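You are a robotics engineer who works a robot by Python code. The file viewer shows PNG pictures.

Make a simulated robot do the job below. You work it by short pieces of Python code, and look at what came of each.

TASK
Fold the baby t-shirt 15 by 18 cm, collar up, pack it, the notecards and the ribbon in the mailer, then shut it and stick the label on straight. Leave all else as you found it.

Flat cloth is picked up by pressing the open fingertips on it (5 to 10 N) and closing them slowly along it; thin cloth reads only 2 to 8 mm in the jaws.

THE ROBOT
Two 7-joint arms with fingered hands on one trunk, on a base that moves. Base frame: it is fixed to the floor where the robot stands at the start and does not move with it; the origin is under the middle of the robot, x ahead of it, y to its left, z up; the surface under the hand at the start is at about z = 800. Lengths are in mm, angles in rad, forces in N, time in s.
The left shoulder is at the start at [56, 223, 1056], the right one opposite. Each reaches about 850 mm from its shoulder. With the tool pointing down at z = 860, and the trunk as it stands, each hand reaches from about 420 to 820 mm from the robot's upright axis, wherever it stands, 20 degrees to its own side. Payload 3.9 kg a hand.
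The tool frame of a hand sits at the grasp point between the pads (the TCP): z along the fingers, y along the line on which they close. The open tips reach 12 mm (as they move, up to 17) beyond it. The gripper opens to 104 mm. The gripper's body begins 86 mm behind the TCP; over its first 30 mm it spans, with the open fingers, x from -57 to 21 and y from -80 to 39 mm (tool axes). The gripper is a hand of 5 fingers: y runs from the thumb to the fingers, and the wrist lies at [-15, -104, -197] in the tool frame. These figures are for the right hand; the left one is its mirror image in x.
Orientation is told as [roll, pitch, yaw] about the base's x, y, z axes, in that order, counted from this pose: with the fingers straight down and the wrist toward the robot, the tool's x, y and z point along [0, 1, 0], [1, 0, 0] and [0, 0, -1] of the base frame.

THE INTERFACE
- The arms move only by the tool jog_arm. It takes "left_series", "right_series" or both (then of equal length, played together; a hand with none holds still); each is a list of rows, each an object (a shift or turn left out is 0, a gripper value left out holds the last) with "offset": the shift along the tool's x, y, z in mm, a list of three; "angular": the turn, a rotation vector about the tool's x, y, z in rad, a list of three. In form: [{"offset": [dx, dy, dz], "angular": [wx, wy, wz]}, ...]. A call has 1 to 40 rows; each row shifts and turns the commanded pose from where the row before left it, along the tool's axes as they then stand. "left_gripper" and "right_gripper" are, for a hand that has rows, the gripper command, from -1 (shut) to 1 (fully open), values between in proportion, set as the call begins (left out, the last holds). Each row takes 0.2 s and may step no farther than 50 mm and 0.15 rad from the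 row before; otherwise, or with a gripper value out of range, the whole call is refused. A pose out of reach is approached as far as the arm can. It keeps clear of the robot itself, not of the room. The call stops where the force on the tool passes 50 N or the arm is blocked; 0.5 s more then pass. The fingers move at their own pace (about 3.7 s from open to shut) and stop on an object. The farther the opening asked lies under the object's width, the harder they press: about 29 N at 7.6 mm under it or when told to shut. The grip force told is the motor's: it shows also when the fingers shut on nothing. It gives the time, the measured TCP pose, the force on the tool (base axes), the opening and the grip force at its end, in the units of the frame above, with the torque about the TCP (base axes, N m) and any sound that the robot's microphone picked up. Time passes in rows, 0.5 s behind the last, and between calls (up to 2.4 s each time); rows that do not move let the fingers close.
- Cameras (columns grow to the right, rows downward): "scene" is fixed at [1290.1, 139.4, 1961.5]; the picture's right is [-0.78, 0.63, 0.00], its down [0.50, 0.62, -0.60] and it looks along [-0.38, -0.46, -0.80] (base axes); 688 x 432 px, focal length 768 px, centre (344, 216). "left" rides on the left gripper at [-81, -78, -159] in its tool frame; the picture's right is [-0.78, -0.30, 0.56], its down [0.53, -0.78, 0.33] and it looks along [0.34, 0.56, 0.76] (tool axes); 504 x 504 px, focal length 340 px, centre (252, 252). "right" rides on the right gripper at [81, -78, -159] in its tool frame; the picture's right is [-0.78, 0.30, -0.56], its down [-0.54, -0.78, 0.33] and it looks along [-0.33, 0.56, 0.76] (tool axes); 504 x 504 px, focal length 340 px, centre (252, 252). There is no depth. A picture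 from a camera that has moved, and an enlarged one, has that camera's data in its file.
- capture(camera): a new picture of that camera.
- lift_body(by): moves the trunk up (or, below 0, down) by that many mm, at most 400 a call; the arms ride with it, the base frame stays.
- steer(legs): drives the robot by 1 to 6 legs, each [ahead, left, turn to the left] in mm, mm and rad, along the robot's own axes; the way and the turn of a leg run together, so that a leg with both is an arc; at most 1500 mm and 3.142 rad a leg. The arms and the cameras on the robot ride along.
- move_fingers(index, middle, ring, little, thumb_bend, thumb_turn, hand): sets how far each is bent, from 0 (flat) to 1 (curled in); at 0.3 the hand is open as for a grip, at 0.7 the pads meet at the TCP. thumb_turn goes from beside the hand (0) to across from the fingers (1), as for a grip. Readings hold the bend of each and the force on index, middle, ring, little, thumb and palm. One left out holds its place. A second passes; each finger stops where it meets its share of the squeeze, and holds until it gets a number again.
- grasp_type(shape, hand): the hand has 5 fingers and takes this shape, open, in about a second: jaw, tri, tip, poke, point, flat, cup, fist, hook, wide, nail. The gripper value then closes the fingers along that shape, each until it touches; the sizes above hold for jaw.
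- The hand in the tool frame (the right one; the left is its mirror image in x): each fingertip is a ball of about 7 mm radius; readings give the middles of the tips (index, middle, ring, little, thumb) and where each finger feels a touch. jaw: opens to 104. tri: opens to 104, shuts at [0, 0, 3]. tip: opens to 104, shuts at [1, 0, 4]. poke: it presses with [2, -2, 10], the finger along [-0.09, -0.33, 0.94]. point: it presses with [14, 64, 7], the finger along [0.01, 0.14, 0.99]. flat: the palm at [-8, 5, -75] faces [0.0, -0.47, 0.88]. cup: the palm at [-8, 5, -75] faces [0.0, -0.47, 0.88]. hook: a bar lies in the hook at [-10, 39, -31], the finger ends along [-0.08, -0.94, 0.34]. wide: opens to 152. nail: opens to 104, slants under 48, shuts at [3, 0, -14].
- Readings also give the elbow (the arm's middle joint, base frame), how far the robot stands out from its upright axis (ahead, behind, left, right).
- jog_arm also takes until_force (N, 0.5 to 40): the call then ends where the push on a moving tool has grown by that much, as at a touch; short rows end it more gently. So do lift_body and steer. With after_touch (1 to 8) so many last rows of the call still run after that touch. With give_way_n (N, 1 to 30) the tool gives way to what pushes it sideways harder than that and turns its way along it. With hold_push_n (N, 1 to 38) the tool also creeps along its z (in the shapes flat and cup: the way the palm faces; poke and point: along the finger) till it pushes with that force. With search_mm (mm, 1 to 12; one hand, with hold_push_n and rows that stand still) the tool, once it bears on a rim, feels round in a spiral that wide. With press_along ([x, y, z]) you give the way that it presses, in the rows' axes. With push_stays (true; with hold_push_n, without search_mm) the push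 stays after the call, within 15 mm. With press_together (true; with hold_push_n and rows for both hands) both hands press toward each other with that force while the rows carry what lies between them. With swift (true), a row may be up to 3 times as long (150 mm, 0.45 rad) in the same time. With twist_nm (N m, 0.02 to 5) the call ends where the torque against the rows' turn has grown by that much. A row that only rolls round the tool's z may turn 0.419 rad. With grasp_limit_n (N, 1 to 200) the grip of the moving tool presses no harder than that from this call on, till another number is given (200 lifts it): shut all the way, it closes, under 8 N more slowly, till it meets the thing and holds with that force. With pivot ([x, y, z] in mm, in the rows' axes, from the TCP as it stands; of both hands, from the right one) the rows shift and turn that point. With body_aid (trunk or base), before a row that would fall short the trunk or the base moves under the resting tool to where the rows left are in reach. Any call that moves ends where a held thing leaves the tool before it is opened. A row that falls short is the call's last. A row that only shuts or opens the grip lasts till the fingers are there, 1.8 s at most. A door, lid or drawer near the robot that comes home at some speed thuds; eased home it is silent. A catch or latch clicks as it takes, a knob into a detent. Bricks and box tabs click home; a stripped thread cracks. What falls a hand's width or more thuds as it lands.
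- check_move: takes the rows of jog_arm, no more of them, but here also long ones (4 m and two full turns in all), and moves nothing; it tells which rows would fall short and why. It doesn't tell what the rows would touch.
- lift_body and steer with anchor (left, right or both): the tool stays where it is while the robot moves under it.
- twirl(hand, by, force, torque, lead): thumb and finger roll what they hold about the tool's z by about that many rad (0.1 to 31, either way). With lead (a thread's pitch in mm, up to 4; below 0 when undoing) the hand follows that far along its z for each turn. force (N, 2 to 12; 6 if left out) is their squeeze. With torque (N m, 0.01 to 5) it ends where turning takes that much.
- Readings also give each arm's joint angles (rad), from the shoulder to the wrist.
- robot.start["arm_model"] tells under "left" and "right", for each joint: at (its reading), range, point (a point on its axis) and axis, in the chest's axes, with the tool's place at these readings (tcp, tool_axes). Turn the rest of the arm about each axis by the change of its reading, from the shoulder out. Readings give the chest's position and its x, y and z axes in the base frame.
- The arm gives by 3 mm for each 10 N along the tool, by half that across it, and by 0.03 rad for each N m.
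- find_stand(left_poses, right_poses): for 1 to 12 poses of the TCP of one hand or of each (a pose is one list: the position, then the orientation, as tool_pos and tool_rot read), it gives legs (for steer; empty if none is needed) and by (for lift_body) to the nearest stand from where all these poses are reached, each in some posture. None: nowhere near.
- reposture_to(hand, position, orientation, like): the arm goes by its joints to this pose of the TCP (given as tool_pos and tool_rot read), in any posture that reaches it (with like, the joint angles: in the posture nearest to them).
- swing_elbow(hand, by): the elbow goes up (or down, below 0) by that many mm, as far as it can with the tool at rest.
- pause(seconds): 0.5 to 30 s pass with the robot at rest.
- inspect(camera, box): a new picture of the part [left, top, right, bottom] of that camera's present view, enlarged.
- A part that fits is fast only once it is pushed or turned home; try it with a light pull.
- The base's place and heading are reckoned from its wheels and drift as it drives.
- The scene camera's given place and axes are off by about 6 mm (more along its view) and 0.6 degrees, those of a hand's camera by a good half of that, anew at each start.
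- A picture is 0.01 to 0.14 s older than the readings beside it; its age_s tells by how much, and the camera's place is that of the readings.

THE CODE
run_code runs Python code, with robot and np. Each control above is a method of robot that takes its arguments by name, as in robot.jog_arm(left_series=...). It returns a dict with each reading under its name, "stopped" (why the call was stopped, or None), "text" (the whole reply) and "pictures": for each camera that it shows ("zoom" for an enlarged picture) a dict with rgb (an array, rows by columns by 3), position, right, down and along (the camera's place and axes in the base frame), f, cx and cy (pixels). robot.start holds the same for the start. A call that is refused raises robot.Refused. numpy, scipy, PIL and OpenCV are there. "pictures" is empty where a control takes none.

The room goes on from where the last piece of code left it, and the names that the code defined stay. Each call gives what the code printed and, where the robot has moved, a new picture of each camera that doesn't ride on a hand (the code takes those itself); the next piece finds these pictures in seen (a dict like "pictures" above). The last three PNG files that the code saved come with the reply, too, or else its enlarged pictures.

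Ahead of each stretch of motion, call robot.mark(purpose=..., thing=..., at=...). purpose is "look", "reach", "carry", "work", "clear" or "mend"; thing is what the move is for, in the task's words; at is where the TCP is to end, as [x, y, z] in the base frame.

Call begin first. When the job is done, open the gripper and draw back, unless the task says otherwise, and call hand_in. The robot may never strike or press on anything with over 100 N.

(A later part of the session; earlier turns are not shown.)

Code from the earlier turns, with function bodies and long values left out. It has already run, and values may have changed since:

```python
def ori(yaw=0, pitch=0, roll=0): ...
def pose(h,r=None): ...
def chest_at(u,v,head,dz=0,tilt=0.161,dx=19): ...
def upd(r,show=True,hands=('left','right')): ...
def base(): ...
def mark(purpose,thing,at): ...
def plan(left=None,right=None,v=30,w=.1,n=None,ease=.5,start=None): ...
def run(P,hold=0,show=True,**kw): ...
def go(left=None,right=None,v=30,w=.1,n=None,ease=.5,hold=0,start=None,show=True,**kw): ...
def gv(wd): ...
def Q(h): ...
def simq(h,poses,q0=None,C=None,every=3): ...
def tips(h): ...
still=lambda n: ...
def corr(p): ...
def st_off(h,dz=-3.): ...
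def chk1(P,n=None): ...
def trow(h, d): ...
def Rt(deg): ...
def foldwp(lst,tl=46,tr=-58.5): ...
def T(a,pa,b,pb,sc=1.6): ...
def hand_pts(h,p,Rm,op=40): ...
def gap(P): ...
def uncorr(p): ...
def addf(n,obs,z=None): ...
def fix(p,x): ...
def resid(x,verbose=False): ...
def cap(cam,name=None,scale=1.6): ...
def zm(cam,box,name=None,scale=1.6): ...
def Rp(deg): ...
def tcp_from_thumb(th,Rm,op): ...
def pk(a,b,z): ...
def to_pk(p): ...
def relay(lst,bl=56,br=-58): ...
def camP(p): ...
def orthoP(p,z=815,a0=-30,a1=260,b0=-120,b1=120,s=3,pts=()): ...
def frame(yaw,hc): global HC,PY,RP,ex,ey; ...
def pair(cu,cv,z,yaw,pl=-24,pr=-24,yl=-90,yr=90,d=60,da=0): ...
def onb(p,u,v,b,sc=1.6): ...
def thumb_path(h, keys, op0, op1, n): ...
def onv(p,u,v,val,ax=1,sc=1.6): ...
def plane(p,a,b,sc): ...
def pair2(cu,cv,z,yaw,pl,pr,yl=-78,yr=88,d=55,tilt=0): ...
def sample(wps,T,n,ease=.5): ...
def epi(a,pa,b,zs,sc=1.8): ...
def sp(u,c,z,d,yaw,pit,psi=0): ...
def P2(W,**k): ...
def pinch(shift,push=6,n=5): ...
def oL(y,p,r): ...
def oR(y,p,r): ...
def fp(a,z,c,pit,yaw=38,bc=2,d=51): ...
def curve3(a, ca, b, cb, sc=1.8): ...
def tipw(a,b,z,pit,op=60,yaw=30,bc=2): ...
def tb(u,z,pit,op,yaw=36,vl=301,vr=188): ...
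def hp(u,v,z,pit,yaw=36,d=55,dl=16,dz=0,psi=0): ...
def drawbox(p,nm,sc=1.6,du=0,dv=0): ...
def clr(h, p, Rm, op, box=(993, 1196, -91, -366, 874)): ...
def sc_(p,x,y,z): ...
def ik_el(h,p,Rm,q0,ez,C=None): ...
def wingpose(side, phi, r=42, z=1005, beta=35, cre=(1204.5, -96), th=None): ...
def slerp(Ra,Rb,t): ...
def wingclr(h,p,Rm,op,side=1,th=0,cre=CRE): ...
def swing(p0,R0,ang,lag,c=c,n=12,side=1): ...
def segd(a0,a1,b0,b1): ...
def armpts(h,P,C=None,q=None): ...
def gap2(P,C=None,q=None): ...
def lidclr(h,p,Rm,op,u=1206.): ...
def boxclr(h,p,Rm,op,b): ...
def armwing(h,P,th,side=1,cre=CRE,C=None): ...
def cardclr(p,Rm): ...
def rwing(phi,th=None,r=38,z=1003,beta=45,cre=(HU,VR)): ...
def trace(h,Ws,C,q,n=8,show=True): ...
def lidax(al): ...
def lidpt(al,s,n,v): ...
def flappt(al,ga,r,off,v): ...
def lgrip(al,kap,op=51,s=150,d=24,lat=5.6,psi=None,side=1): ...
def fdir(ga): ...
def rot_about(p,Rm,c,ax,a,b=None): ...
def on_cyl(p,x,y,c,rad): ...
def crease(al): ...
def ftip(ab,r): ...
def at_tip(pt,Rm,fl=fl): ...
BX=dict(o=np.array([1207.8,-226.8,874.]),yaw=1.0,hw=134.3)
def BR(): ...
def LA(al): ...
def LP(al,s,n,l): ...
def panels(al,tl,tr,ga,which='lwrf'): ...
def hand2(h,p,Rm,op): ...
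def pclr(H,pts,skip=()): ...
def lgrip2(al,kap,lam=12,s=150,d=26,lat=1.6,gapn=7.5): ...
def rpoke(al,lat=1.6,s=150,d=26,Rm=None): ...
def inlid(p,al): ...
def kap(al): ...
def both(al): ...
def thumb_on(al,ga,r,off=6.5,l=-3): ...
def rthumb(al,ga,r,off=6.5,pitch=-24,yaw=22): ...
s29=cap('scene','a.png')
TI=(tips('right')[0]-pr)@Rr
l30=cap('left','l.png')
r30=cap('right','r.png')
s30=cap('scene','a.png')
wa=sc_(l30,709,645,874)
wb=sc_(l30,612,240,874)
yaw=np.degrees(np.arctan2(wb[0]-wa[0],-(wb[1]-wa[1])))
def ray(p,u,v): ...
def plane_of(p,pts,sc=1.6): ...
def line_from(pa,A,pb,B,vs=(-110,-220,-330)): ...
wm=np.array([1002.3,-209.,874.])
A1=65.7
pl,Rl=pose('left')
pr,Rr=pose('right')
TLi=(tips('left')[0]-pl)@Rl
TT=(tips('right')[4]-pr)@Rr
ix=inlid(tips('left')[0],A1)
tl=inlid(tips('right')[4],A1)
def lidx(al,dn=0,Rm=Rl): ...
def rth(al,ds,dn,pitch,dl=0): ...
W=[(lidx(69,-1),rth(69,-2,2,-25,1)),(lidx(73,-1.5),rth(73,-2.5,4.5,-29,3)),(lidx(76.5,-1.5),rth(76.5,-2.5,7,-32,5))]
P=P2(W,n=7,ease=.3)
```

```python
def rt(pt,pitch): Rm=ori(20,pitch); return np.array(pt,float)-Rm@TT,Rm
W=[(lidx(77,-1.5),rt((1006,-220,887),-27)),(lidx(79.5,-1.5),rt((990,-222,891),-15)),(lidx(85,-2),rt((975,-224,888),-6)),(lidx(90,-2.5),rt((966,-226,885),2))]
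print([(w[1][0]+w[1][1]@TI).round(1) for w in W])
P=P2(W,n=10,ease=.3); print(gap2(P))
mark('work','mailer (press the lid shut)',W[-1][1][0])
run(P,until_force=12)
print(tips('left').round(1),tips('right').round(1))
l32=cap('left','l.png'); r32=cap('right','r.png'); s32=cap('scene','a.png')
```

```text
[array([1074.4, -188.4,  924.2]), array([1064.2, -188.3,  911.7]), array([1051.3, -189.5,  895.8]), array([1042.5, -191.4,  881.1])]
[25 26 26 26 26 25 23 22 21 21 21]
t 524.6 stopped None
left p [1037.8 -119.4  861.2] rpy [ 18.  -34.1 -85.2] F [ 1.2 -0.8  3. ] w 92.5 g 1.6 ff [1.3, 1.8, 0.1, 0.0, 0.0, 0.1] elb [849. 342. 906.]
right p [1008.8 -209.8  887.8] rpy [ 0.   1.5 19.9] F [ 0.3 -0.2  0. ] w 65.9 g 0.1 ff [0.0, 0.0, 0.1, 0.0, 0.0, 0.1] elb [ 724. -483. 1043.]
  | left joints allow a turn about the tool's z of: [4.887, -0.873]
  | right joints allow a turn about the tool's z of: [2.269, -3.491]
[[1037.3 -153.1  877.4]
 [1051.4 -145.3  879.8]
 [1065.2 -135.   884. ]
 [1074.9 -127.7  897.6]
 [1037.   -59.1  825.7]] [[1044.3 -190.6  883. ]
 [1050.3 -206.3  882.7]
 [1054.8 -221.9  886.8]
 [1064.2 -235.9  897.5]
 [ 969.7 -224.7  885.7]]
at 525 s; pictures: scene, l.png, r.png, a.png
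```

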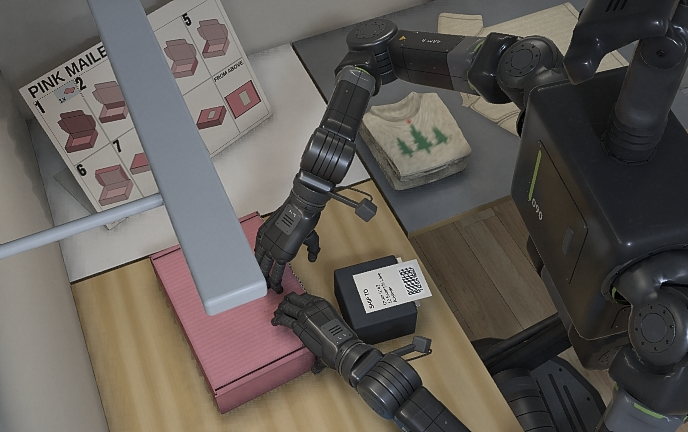

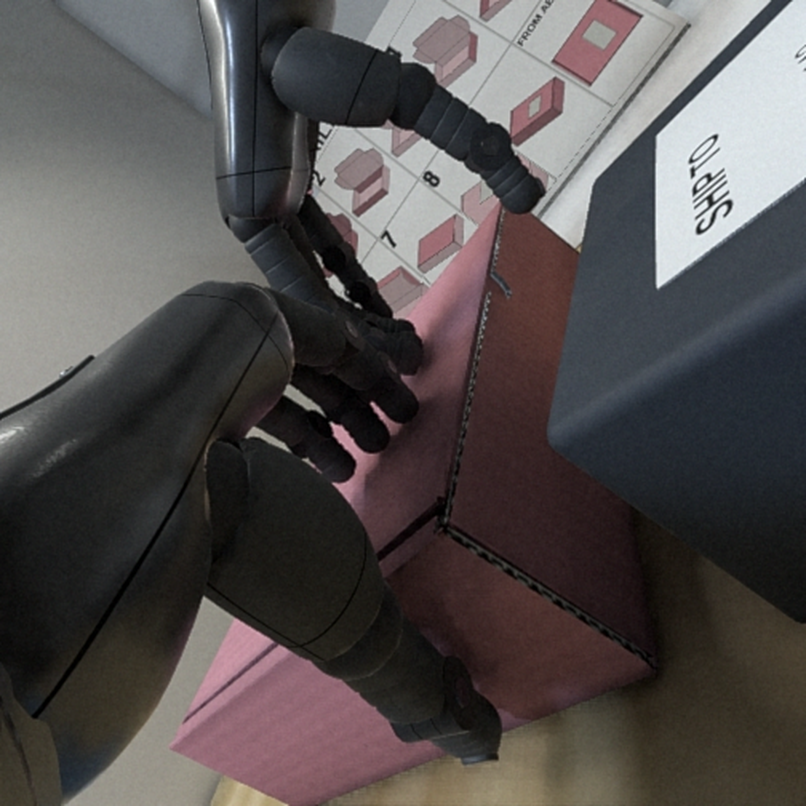

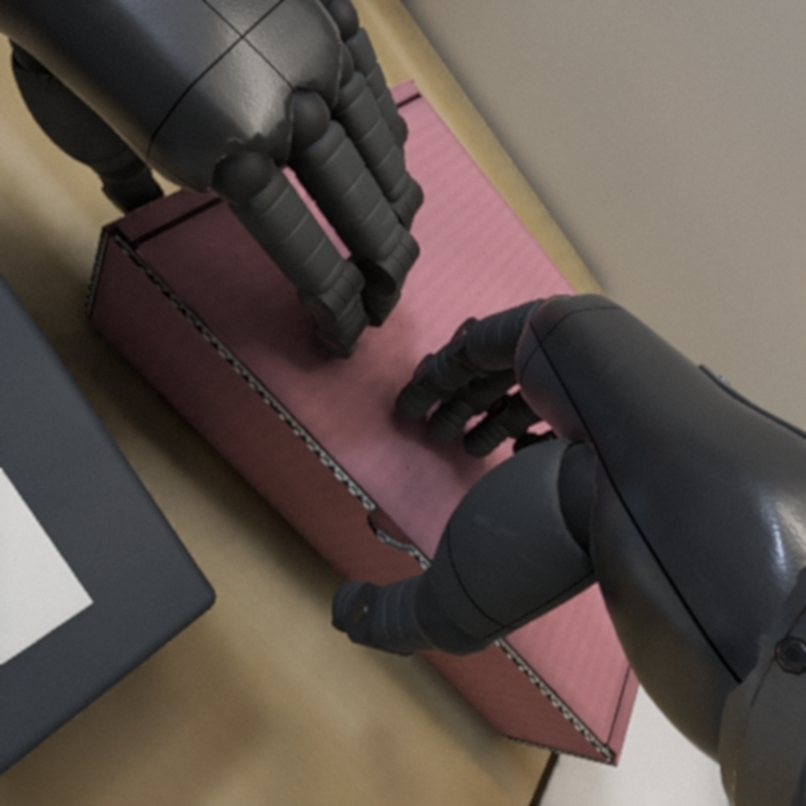

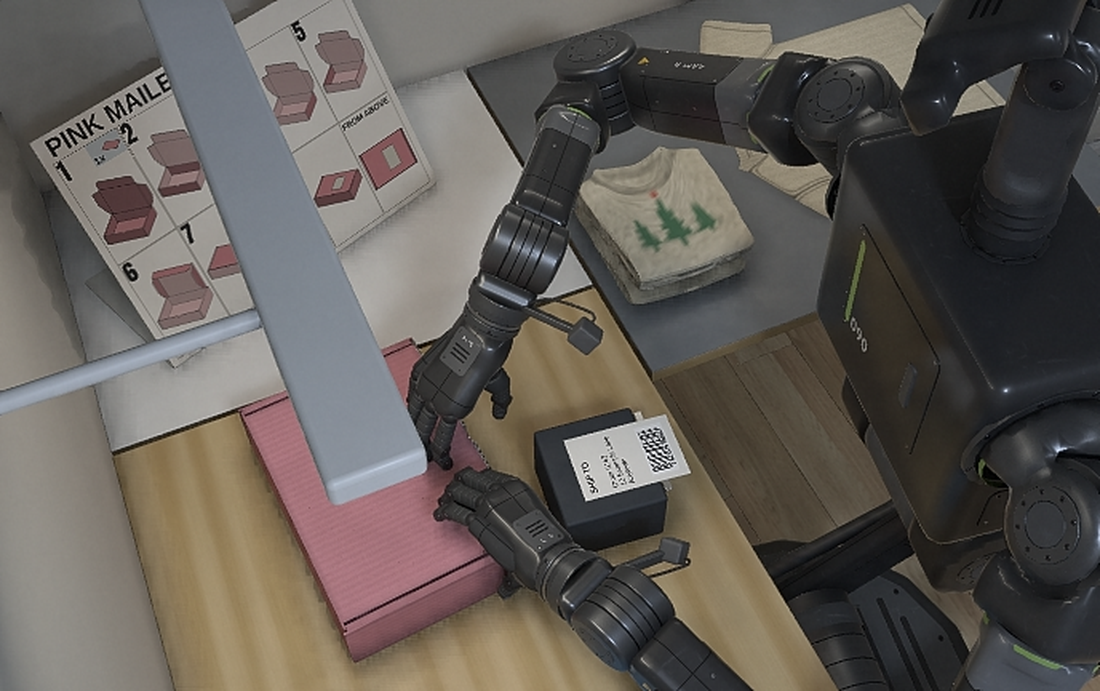

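```python
pl,Rl=pose('left'); pr,Rr=pose('right')
W=[((pl+[0,3,22],Rl),(pr+[0,0,14],Rr)),((pl+[0,45,62],Rl),(pr+[2,0,38],ori(14,-10))),((pl+[5,135,85],ori(-70,-28,10)),(pr+[5,5,55],ori(6,-24)))]
P=P2(W,v=26); print(len(P['left']),gap2(P).min())
mark('clear','mailer',W[-1][0][0])
run(P,left_gripper=gv(20),right_gripper=gv(44))
l33=cap('left','l.png'); r33=cap('right','r.png'); s33=cap('scene','a.png')
```

```text
8 21
t 527.3 stopped None
left p [1043.9   15.2  945.4] rpy [ 10.4 -27.7 -70.5] F [ 0.4  0.3 -0.1] w 18.9 g 0.0 ff [0.0, 0.0, 0.1, 0.0, 0.0, 0.0] elb [840. 439. 968.]
right p [1014.1 -204.9  942.4] rpy [  0.1 -23.6   6.1] F [-0.5  0.5 -0.4] w 44.2 g 0.0 ff [0.0, 0.0, 0.0, 0.1, 0.0, 0.0] elb [ 683. -491. 1027.]
  | left joints allow a turn about the tool's z of: [4.712, -1.745]
  | right joints allow a turn about the tool's z of: [0.873, -4.887]
at 527 s; pictures: scene, l.png, r.png, a.png
```

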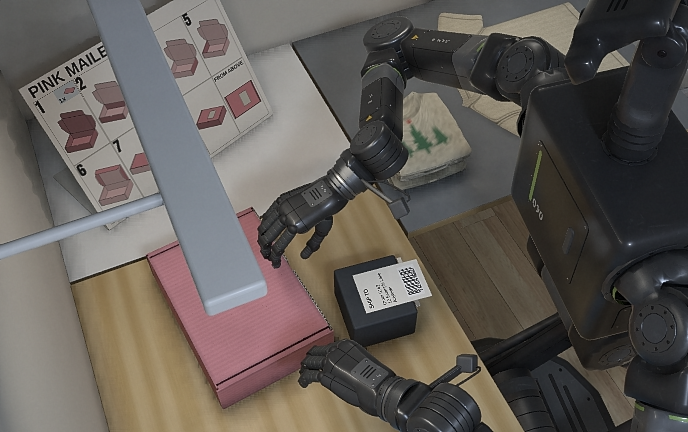

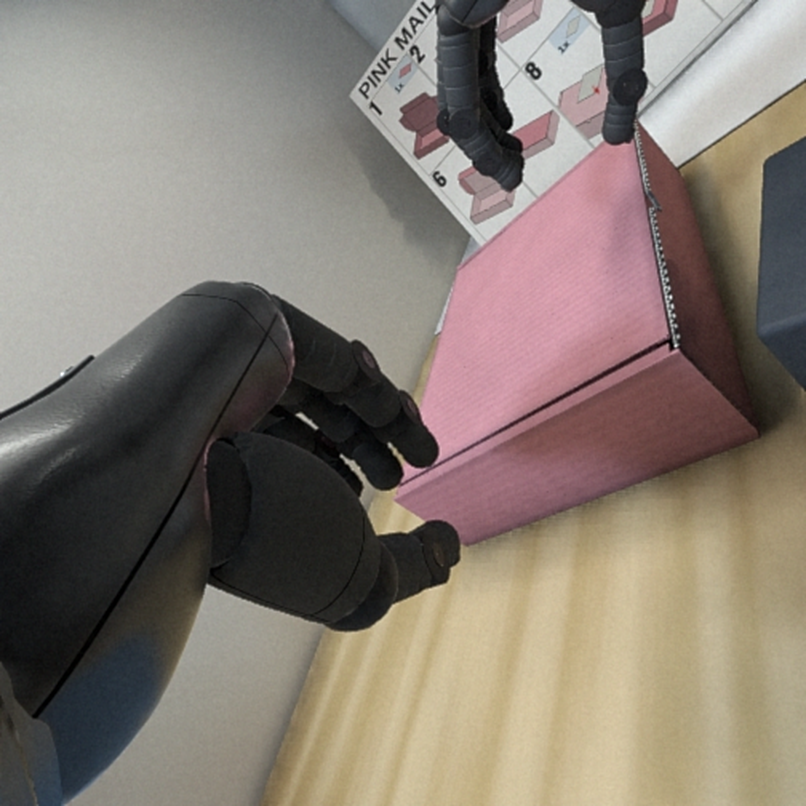

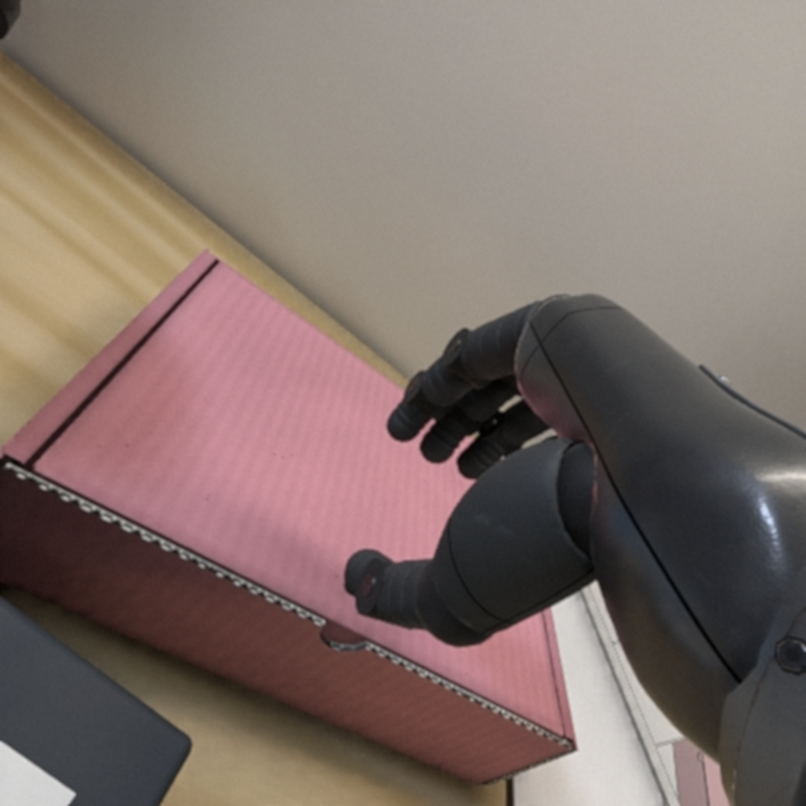

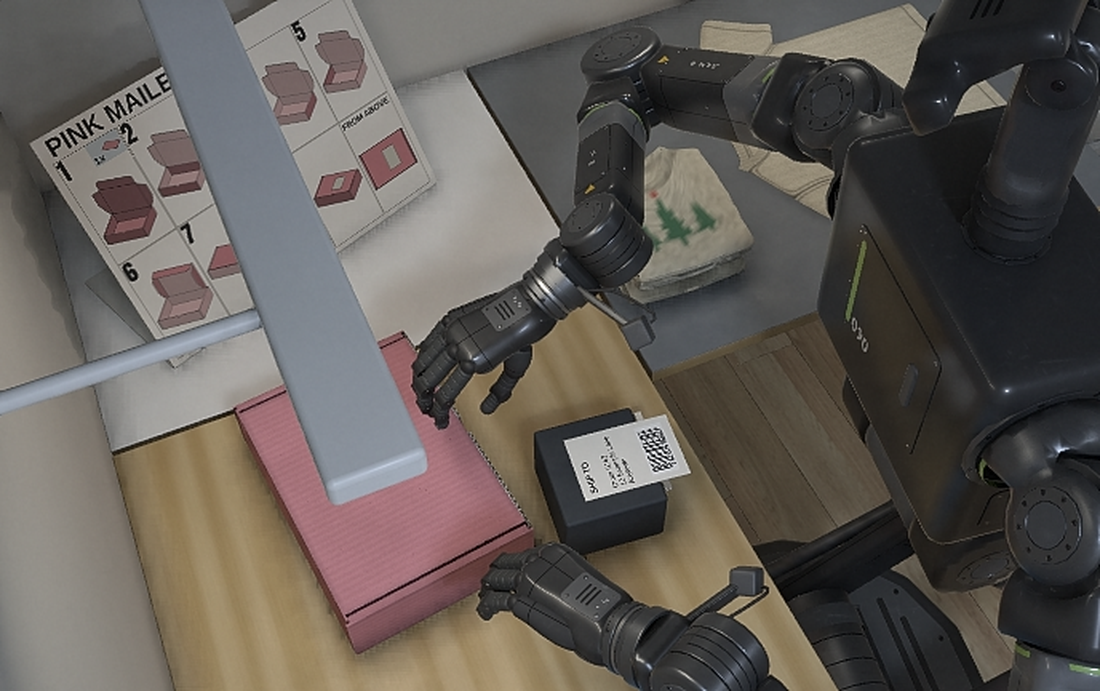

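```python
cR=[sc_(r33,x,y,874).round(1) for x,y in [(208,251),(3,456),(576,749)]]; cL=[sc_(l33,x,y,874).round(1) for x,y in [(396,500),(680,350),(636,124),(458,268)]]
print(cR,cL)
print('tri',T(r33,(208,251),l33,(396,500)),T(r33,(3,456),l33,(680,350)),T(r33,(576,749),l33,(636,124)))
print('lid corner',T(r33,(36,466),l33,(668,341)),T(r33,(218,261),l33,(402,484)))
zz=zm('scene',[320,245,445,355],'a.png'); zl=zm('left',[370,60,480,290],'l.png')
d=cR[2]-cR[1]; print('yaw',np.degrees(np.arctan2(d[0],-d[1]))); d=cR[0]-cR[1]; print(np.degrees(np.arctan2(d[1],d[0])))
Cb=chest_at(372,63,-11,dz=101,tilt=.05,dx=-13)
q0=Q('right'); pr,Rr=pose('right'); sh=np.array([372-613,63-16,0])
for pt in (-62,-72):
    trace('right',[(pr+sh,Rr),(np.array([785,-112,882.]),ori(-6.6,pt)),(np.array([824,-117,876.]),ori(-6.6,pt)),(np.array([800,-117,985.]),ori(-3,-55))],Cb,q0)
```

```text
[array([1191.,  -71.,  874.]), array([994., -92., 874.]), array([1021., -375.,  874.])] [array([1185.,  -62.,  874.]), array([990., -86., 874.]), array([1017., -353.,  874.]), array([1216., -347.,  874.])]
tri (array([1197.95,  -69.37,  868.56]), [np.float64(1.5163906783747874), np.float64(1.5163906783747887)]) (array([993.76, -90.95, 871.2 ]), [np.float64(2.017282774739723), np.float64(2.0172827747400532)]) (array([1026.76, -386.55,  863.8 ]), [np.float64(2.077419006594995), np.float64(2.0774190065947855)])
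lid corner (array([ 998.51, -100.3 ,  870.67]), [np.float64(1.154275266069573), np.float64(1.1542752660694426)]) (array([1191.62,  -78.91,  871.24]), [np.float64(1.1715578232907962), np.float64(1.1715578232908146)])
yaw 5.449886104539279
6.0846938652687514
r [ 785. -112.  882.] [ -0. -62.  -7.] [ 0.32  0.66 -1.19  2.09 -1.26 -1.16  1.65] 0.0 0.0 elb [ 399. -356.  903.] wr [ 562. -101.  882.] 352
r [ 824. -117.  876.] [ -0. -62.  -7.] [ 0.39  0.61 -1.16  1.98 -1.21 -1.1   1.69] 0.0 0.0 elb [ 422. -349.  903.] wr [ 601. -106.  876.] 380
r [ 800. -117.  985.] [ -0. -55.  -3.] [ 0.55  0.72 -1.08  2.39 -0.69 -1.21  1.28] 0.0 0.0 elb [ 446. -383.  940.] wr [ 578. -120. 1013.] 271
r [ 785. -112.  882.] [  0. -72.  -7.] [ 0.31  0.63 -1.22  1.96 -1.52 -1.19  1.85] 0.0 0.0 elb [ 398. -349.  897.] wr [ 565. -102.  844.] 385
r [ 824. -117.  876.] [  0. -72.  -7.] [ 0.38  0.59 -1.19  1.85 -1.49 -1.14  1.89] 0.0 0.0 elb [ 421. -341.  896.] wr [ 604. -107.  838.] 412
r [ 800. -117.  985.] [ -0. -55.  -3.] [ 0.55  0.72 -1.08  2.39 -0.69 -1.21  1.28] 0.0 0.0 elb [ 447. -384.  940.] wr [ 578. -120. 1013.] 271
at 527 s; pictures: a.png, l.png
```

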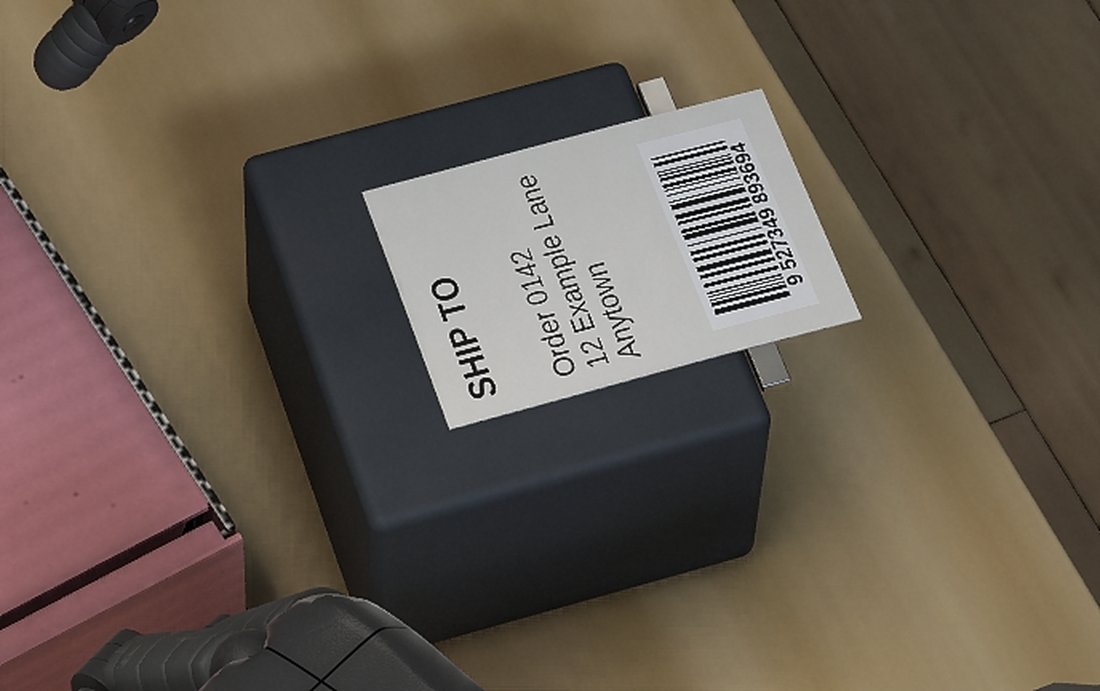

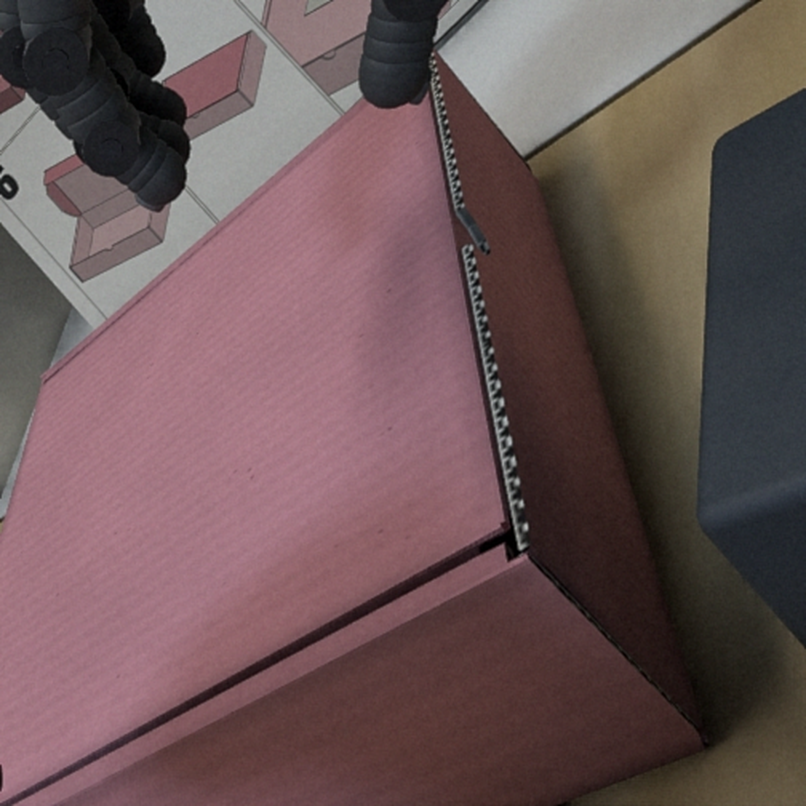

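```python
mark('reach','label',(822,-116,877))
upd(robot.steer(legs=[[-262,0,0]]))
print(base(),Q('left'),Q('right'))
l34=cap('left','l.png'); r34=cap('right','r.png'); s34=cap('scene','a.png')
```

```text
t 529.7 stopped None
left p [785.8  61.2 945.6] rpy [ 10.4 -27.8 -70.6] F [ 0.7 -0.3 -0.6] w 19.4 g 0.1 ff [0.0, 0.0, 0.0, 0.0, 0.0, 0.0] elb [584. 486. 967.]
right p [ 755.6 -158.3  943.1] rpy [  0.1 -23.8   5.9] F [-0.8  0.5 -0.7] w 44.2 g 0.1 ff [0.1, 0.0, 0.1, 0.0, 0.0, 0.1] elb [ 426. -444. 1026.]
(np.float64(354.43706587484246), np.float64(67.40397862168524), np.float64(-10.771606548459477)) [ 0.53  0.83 -0.63  2.27  0.9  -0.82 -0.03] [ 0.79  0.98 -1.    2.42  0.28 -1.18  1.06]
at 530 s; pictures: scene, l.png, r.png, a.png
```

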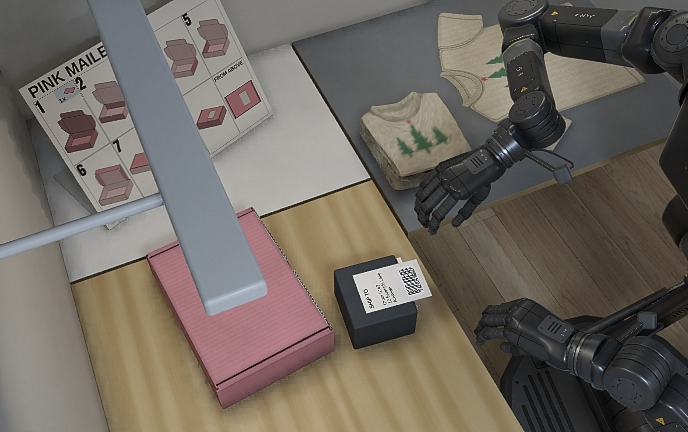

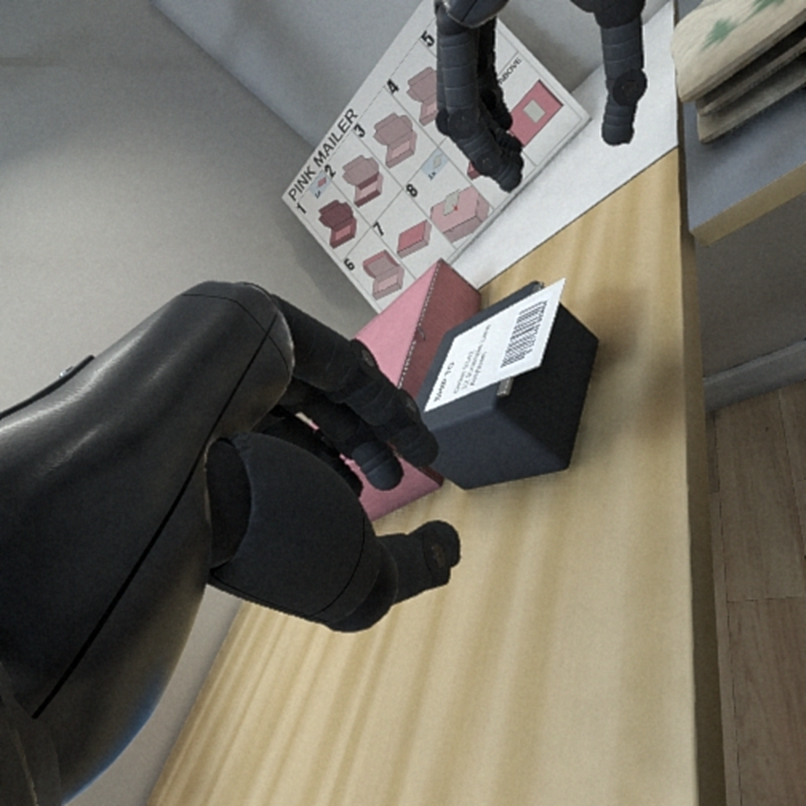

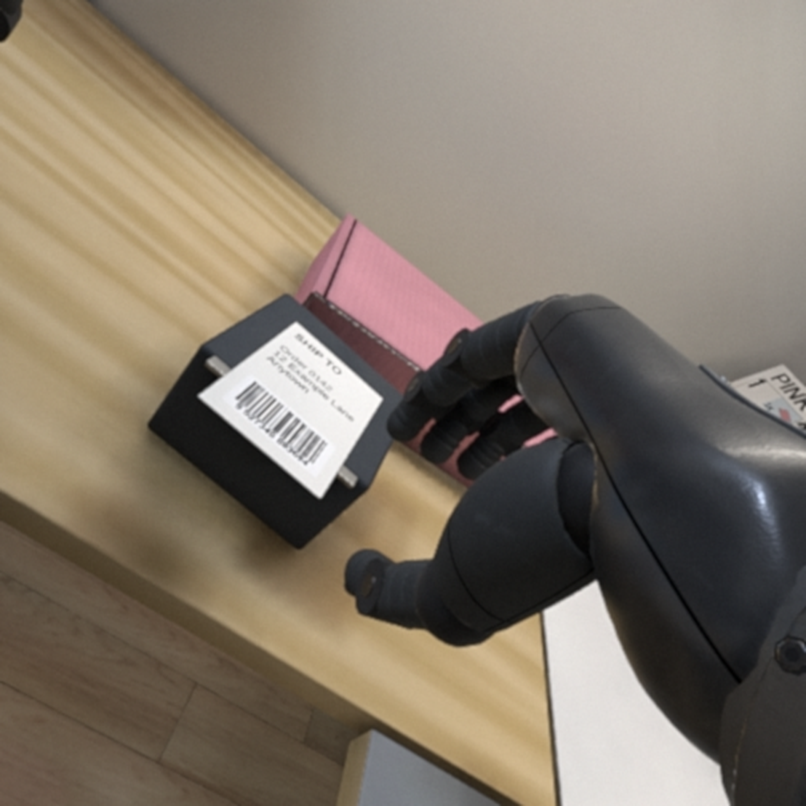

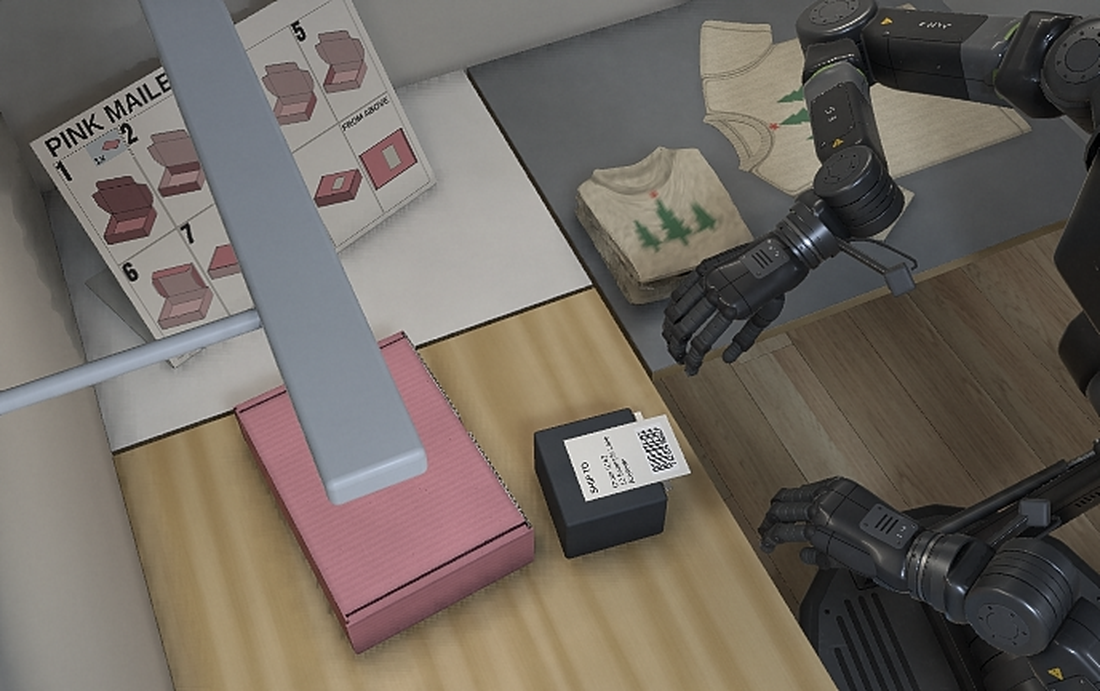

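```python
zl=zm('left',[250,160,380,290],'l.png'); zr=zm('right',[115,190,255,330],'r.png')
for nm,a,b in [('NL',(198,397),(541,365)),('NR',(321,497),(565,279)),('FL',(297,321),(425,411)),('FR',(383,399),(455,339))]:
    print(nm,T(r34,a,l34,b),sc_(r34,*a,875).round(1))
print('bar',T(r34,(206,368),l34,(505,395)),'disp bottom',sc_(r34,149,426,801).round(0),sc_(r34,298,548,801).round(0),'grey corner',sc_(r34,372,730,801).round(0),'bench edge',sc_(r34,2,493,801).round(0))
```

```text
NL (array([815.35, -79.17, 874.3 ]), [np.float64(0.6453448811696386), np.float64(0.6453448811694461)]) [816. -79. 875.]
NR (array([ 806.88, -154.43,  874.44]), [np.float64(0.5660416042654794), np.float64(0.5660416042657178)]) [ 807. -154.  875.]
FL (array([927.81, -94.13, 876.31]), [np.float64(1.4922617402952398), np.float64(1.492261740295187)]) [933. -94. 875.]
FR (array([ 920.2 , -170.17,  874.59]), [np.float64(0.869695773742486), np.float64(0.8696957737425486)]) [ 921. -170.  875.]
bar (array([844.02, -72.22, 870.4 ]), [np.float64(0.8550787354557415), np.float64(0.8550787354558514)]) disp bottom [855. -64. 801.] [ 839. -178.  801.] grey corner [ 763. -254.  801.] bench edge [772. -38. 801.]
at 530 s; pictures: l.png, r.png
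```

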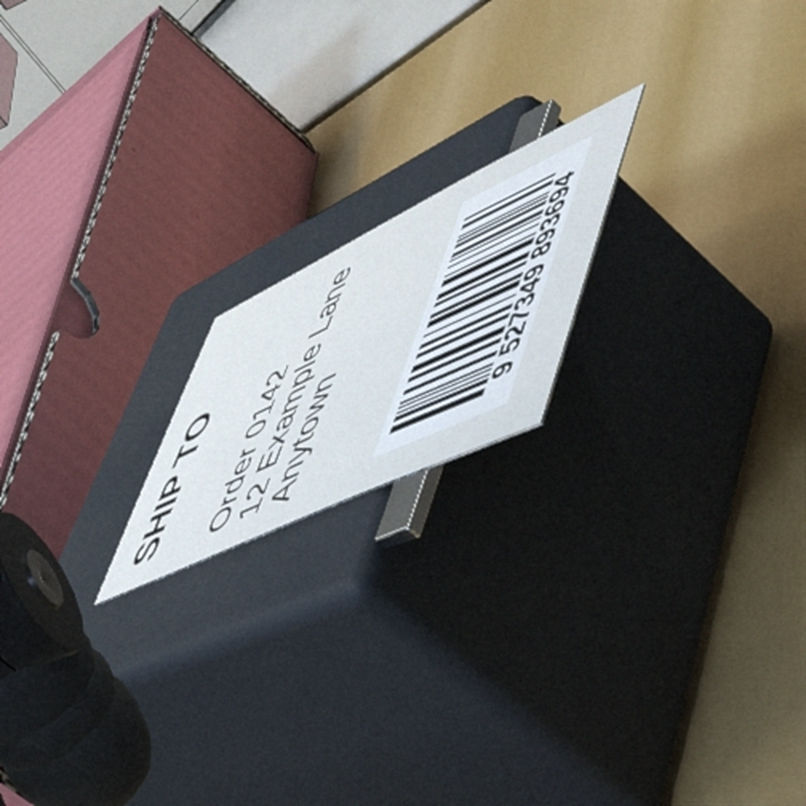

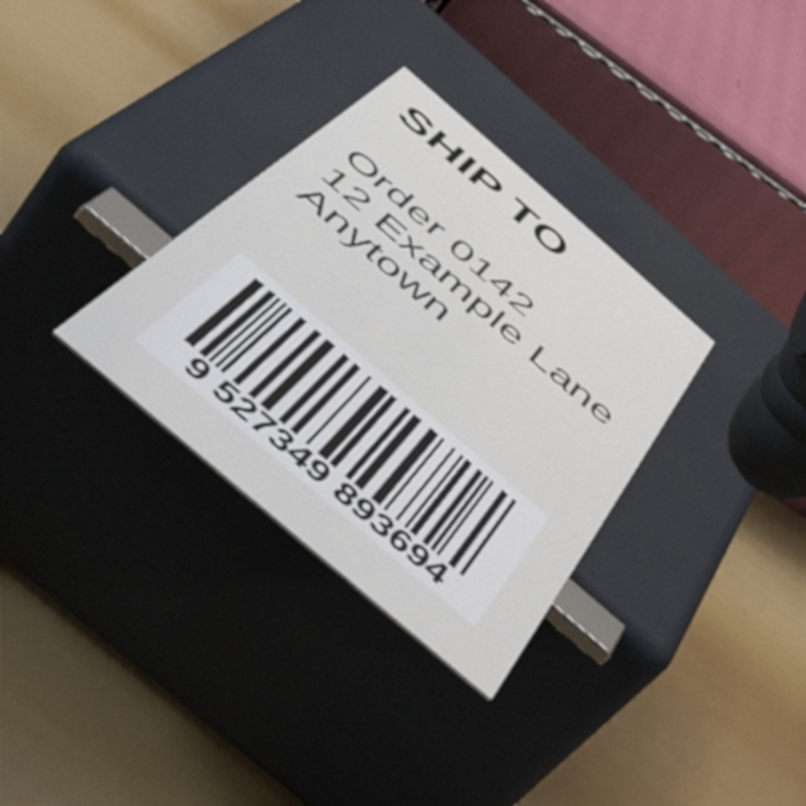

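```python
LY=-7.2; O_lab=ori(LY,-75); le=np.array([np.cos(np.radians(LY)),np.sin(np.radians(LY)),0]); lv=np.array([-le[1],le[0],0])
NE=np.array([811.1,-116.8,874.5])
pin=NE+14*le+2.5*lv+[0,0,0.8]
TCPg=pin-O_lab@np.array([0,0,3.5])
pr,Rr=pose('right')
WR=[((765,-130,912),slerp(Rr,O_lab,.55)),(TCPg-34*le+[0,0,4],slerp(Rr,O_lab,.97)),(TCPg,O_lab)]
P=plan(right=WR,v=20,w=.09); print(len(P['right']),gap2(P).min())
A=armpts('right',P['right'])
def tclr(H):
    out=[]
    for b in ((775,1365,-400,500,778,801),(0,765,-900,-240,778,806),(595,755,-525,-330,801,885)):
        lo=np.array(b[0::2]);hi=np.array(b[1::2]); out.append(round((np.linalg.norm(np.maximum(0,np.maximum(lo-H[:,:3],H[:,:3]-hi)),axis=1)-H[:,3]).min()))
    return out
print([tclr(a[0]) for a in A[::2]],tclr(A[-1][0]),tclr(hand2('right',*P['right'][-1],36)))
lab=np.array([NE+a*le+b*lv for a in np.linspace(0,114,20) for b in np.linspace(-38,38,14)])
print([pclr(hand2('right',p,Rm,36),lab)[0] for p,Rm in P['right']])
chk1(P); simq('right',P['right'],every=3)
```

```text
13 110
[[128, 133, 146], [116, 129, 132], [97, 108, 117], [73, 74, 111], [44, 42, 111], [27, 15, 109], [17, 12, 93]] [17, 12, 93] [31, 86, 170]
[73, 71, 69, 66, 62, 58, 51, 43, 36, 28, 22, 16, 16]
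check: every row is in reach
right 0 [ 756. -158.  943.] [ 0.79  0.99 -1.    2.41  0.28 -1.17  1.06] 0.0 0.0 elb [ 422. -443. 1028.] wr [ 583. -192. 1081.]
right 3 [ 758. -146.  931.] [ 0.6   0.93 -1.04  2.42 -0.19 -1.13  1.2 ] 0.0 0.0 elb [ 404. -427.  990.] wr [ 559. -170. 1031.]
right 6 [ 766. -129.  911.] [ 0.38  0.79 -1.1   2.27 -0.88 -1.06  1.45] 0.0 0.0 elb [ 380. -391.  938.] wr [ 545. -137.  947.]
right 9 [ 783. -112.  883.] [ 0.34  0.62 -1.19  1.94 -1.46 -1.14  1.83] 0.0 0.0 elb [ 387. -347.  901.] wr [ 561. -104.  852.]
right 12 [ 822. -116.  876.] [ 0.41  0.54 -1.19  1.75 -1.55 -1.15  1.96] 0.0 0.0 elb [ 414. -329.  895.] wr [ 604. -103.  826.]
at 530 s; pictures: scene
```

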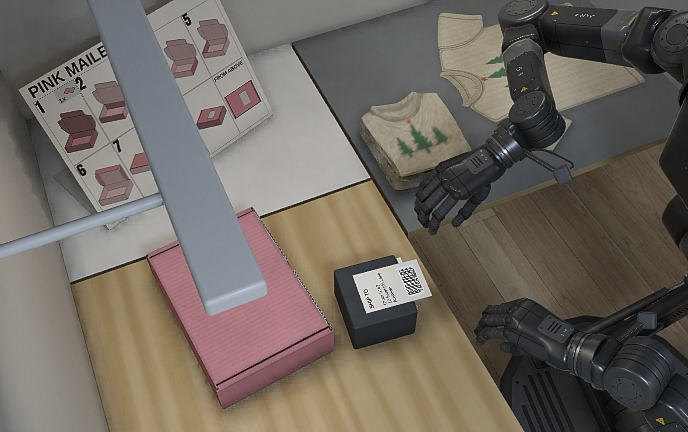

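```python
O_lab=ori(LY,-71); TCPg=pin-O_lab@np.array([0,0,3.5])
WR=[((765,-130,912),slerp(Rr,O_lab,.55)),(TCPg-34*le+[0,0,4],slerp(Rr,O_lab,.97)),(TCPg,O_lab)]
P=plan(right=WR,v=20,w=.09)
mark('reach','label',TCPg)
run(P,right_gripper=gv(30),grasp_limit_n=8)
print(tips('right').round(1),Q('right'))
zl=zm('left',[250,120,420,290],'l.png'); r35=cap('right','r.png')
```

```text
t 532.8 stopped None
right p [ 823.2 -116.1  875.8] rpy [ -0.8 -71.   -6.4] F [-2.4  1.9 -1.6] w 31.4 g 0.2 ff [0.0, 0.1, 0.1, 0.1, 0.0, 0.0] elb [ 404. -329.  890.]
  | right joints allow a turn about the tool's z of: [1.92, -4.887]
[[ 834.5 -111.   895. ]
 [ 831.8 -128.3  895.5]
 [ 826.8 -143.3  897.4]
 [ 815.7 -157.5  903.7]
 [ 818.4 -115.8  853.3]] [ 0.36  0.54 -1.12  1.81 -1.47 -1.07  1.87]
at 533 s; pictures: scene, l.png, r.png
```

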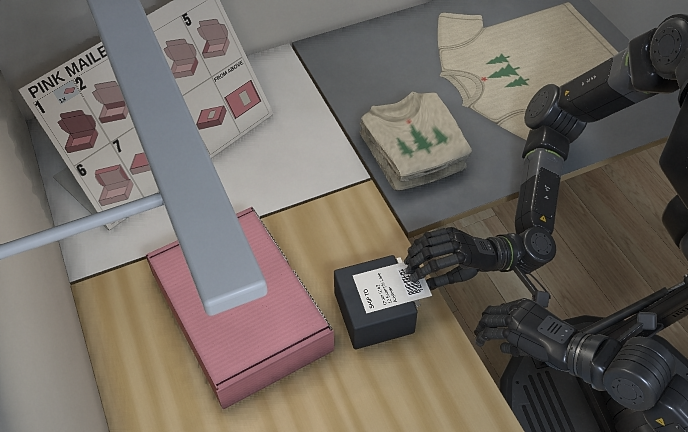

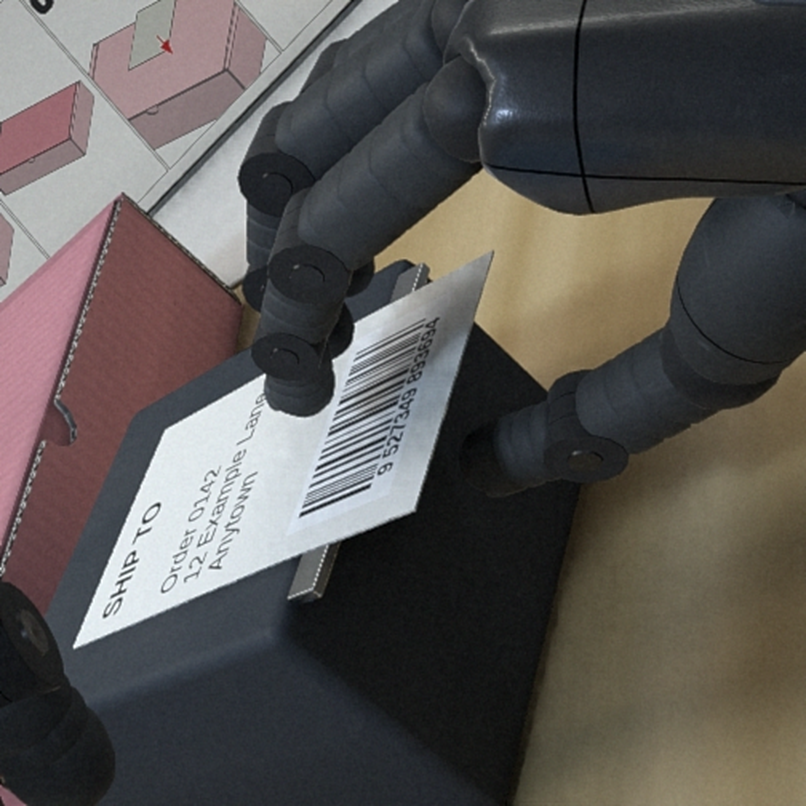

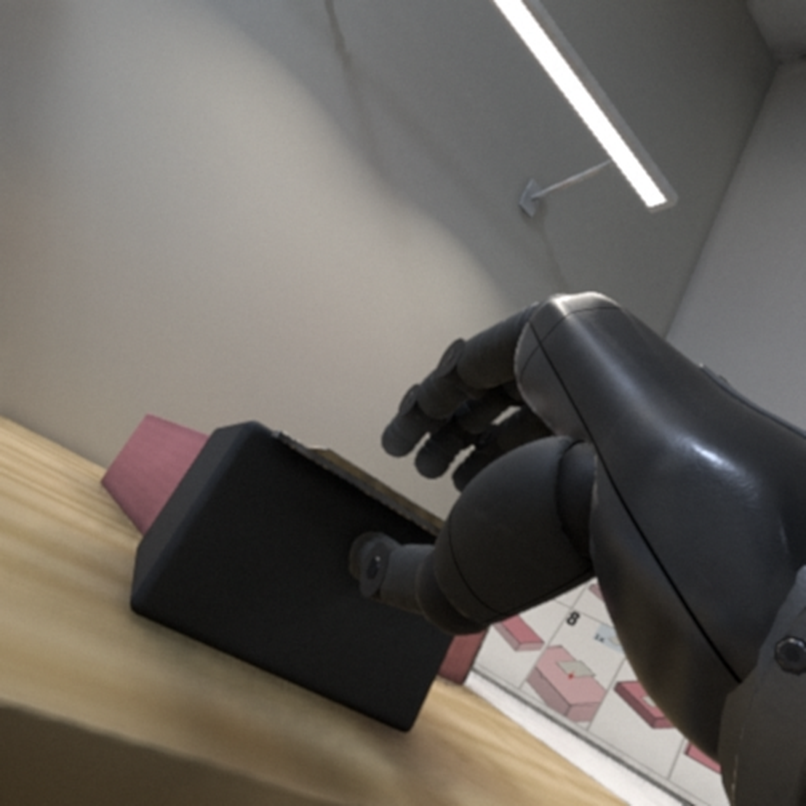

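```python
upd(robot.jog_arm(right_series=still(3),right_gripper=-1,grasp_limit_n=8),hands=('right',))
print(tips('right').round(1))
zl=zm('left',[250,120,420,290],'l.png'); r35=cap('right','r.png')
```

```text
t 535.0 stopped None
right p [ 822.9 -116.1  876.3] rpy [ -1.1 -71.1  -6.1] F [-1.4  3.   0.3] w 0.3 g 8.3 ff [4.1, 1.3, 2.0, 0.1, 2.1, 0.0] elb [ 404. -329.  891.]
  | right joints allow a turn about the tool's z of: [1.92, -4.887]
[[ 829.9 -111.4  880.6]
 [ 826.8 -127.3  882. ]
 [ 821.3 -144.5  881.3]
 [ 807.9 -156.3  883.5]
 [ 822.7 -115.8  869.2]]
at 535 s; pictures: scene, l.png, r.png
```

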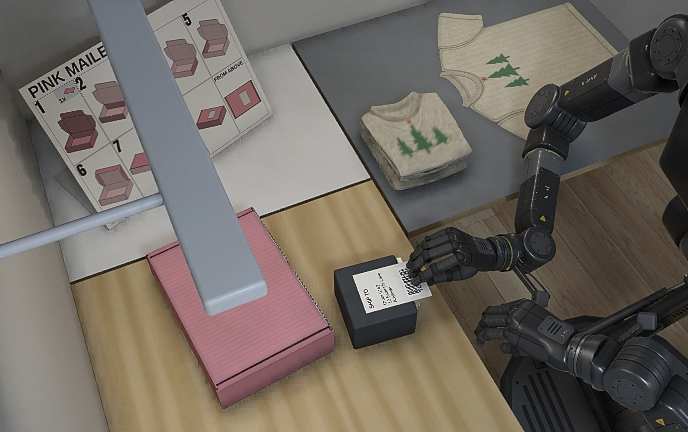

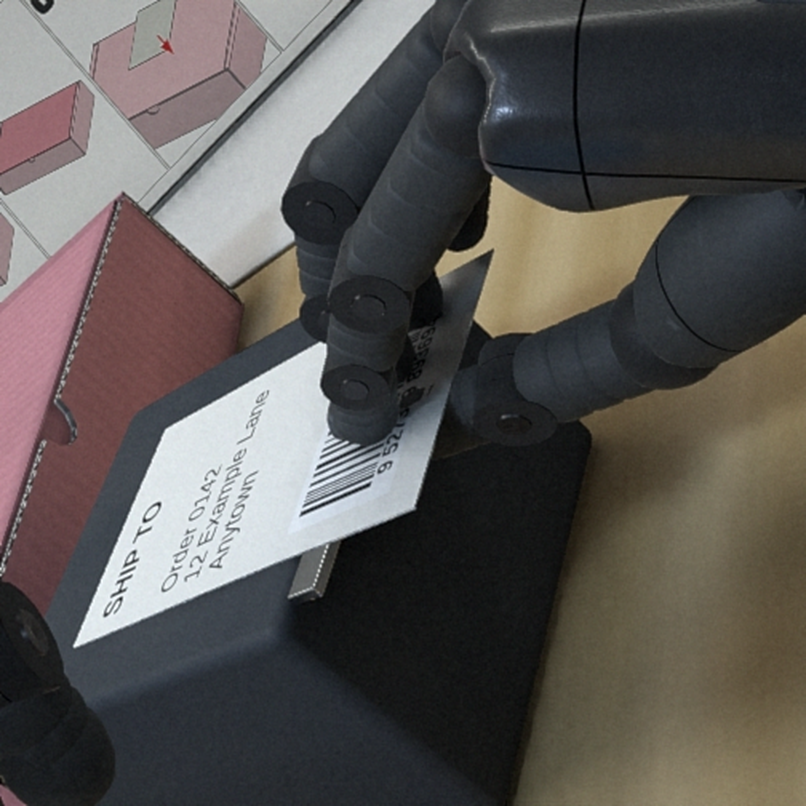

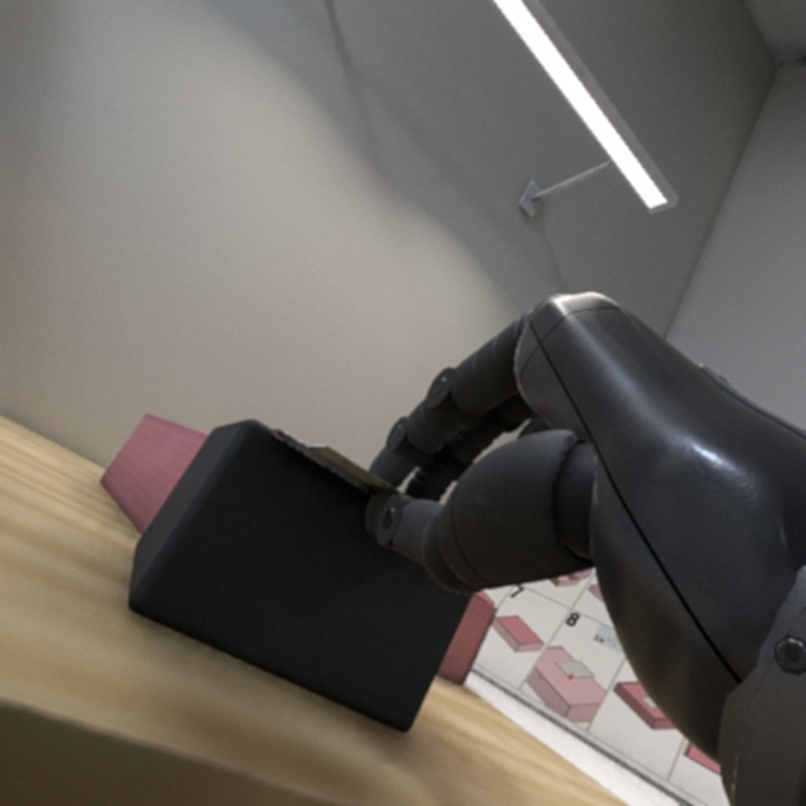

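```python
p0,R0=pose('right'); pin0=p0+R0@np.array([0,0,3.5])
def labpose(d,pitch,yaw=LY): Rm=ori(yaw,pitch); return pin0+d-Rm@np.array([0,0,3.5]),Rm
WR=[labpose(np.array([0,0,12.])+1.5*le,-71),labpose(np.array([0,0,32.])+6*le,-69)]
mark('carry','label',(1062,-228,935))
r=go(right=WR,n=5,ease=.3,until_force=13,grasp_limit_n=12)
print(tips('right').round(1))
zl=zm('left',[250,100,440,290],'l.png'); r36=cap('right','r.png')
```

```text
t 536.8 stopped None
right p [ 828.6 -116.6  908.2] rpy [  0.3 -68.9  -7.4] F [-1.7  1.9 -1.3] w 0.0 g 12.1 ff [5.5, 3.2, 0.0, 0.1, 8.8, 0.0] elb [ 411. -335.  897.]
  | right joints allow a turn about the tool's z of: [1.745, -5.061]
[[ 835.3 -109.5  911.8]
 [ 833.4 -127.6  912.4]
 [ 824.3 -143.   910. ]
 [ 812.8 -157.8  915.2]
 [ 828.8 -116.2  903.2]]
at 537 s; pictures: scene, l.png, r.png
```

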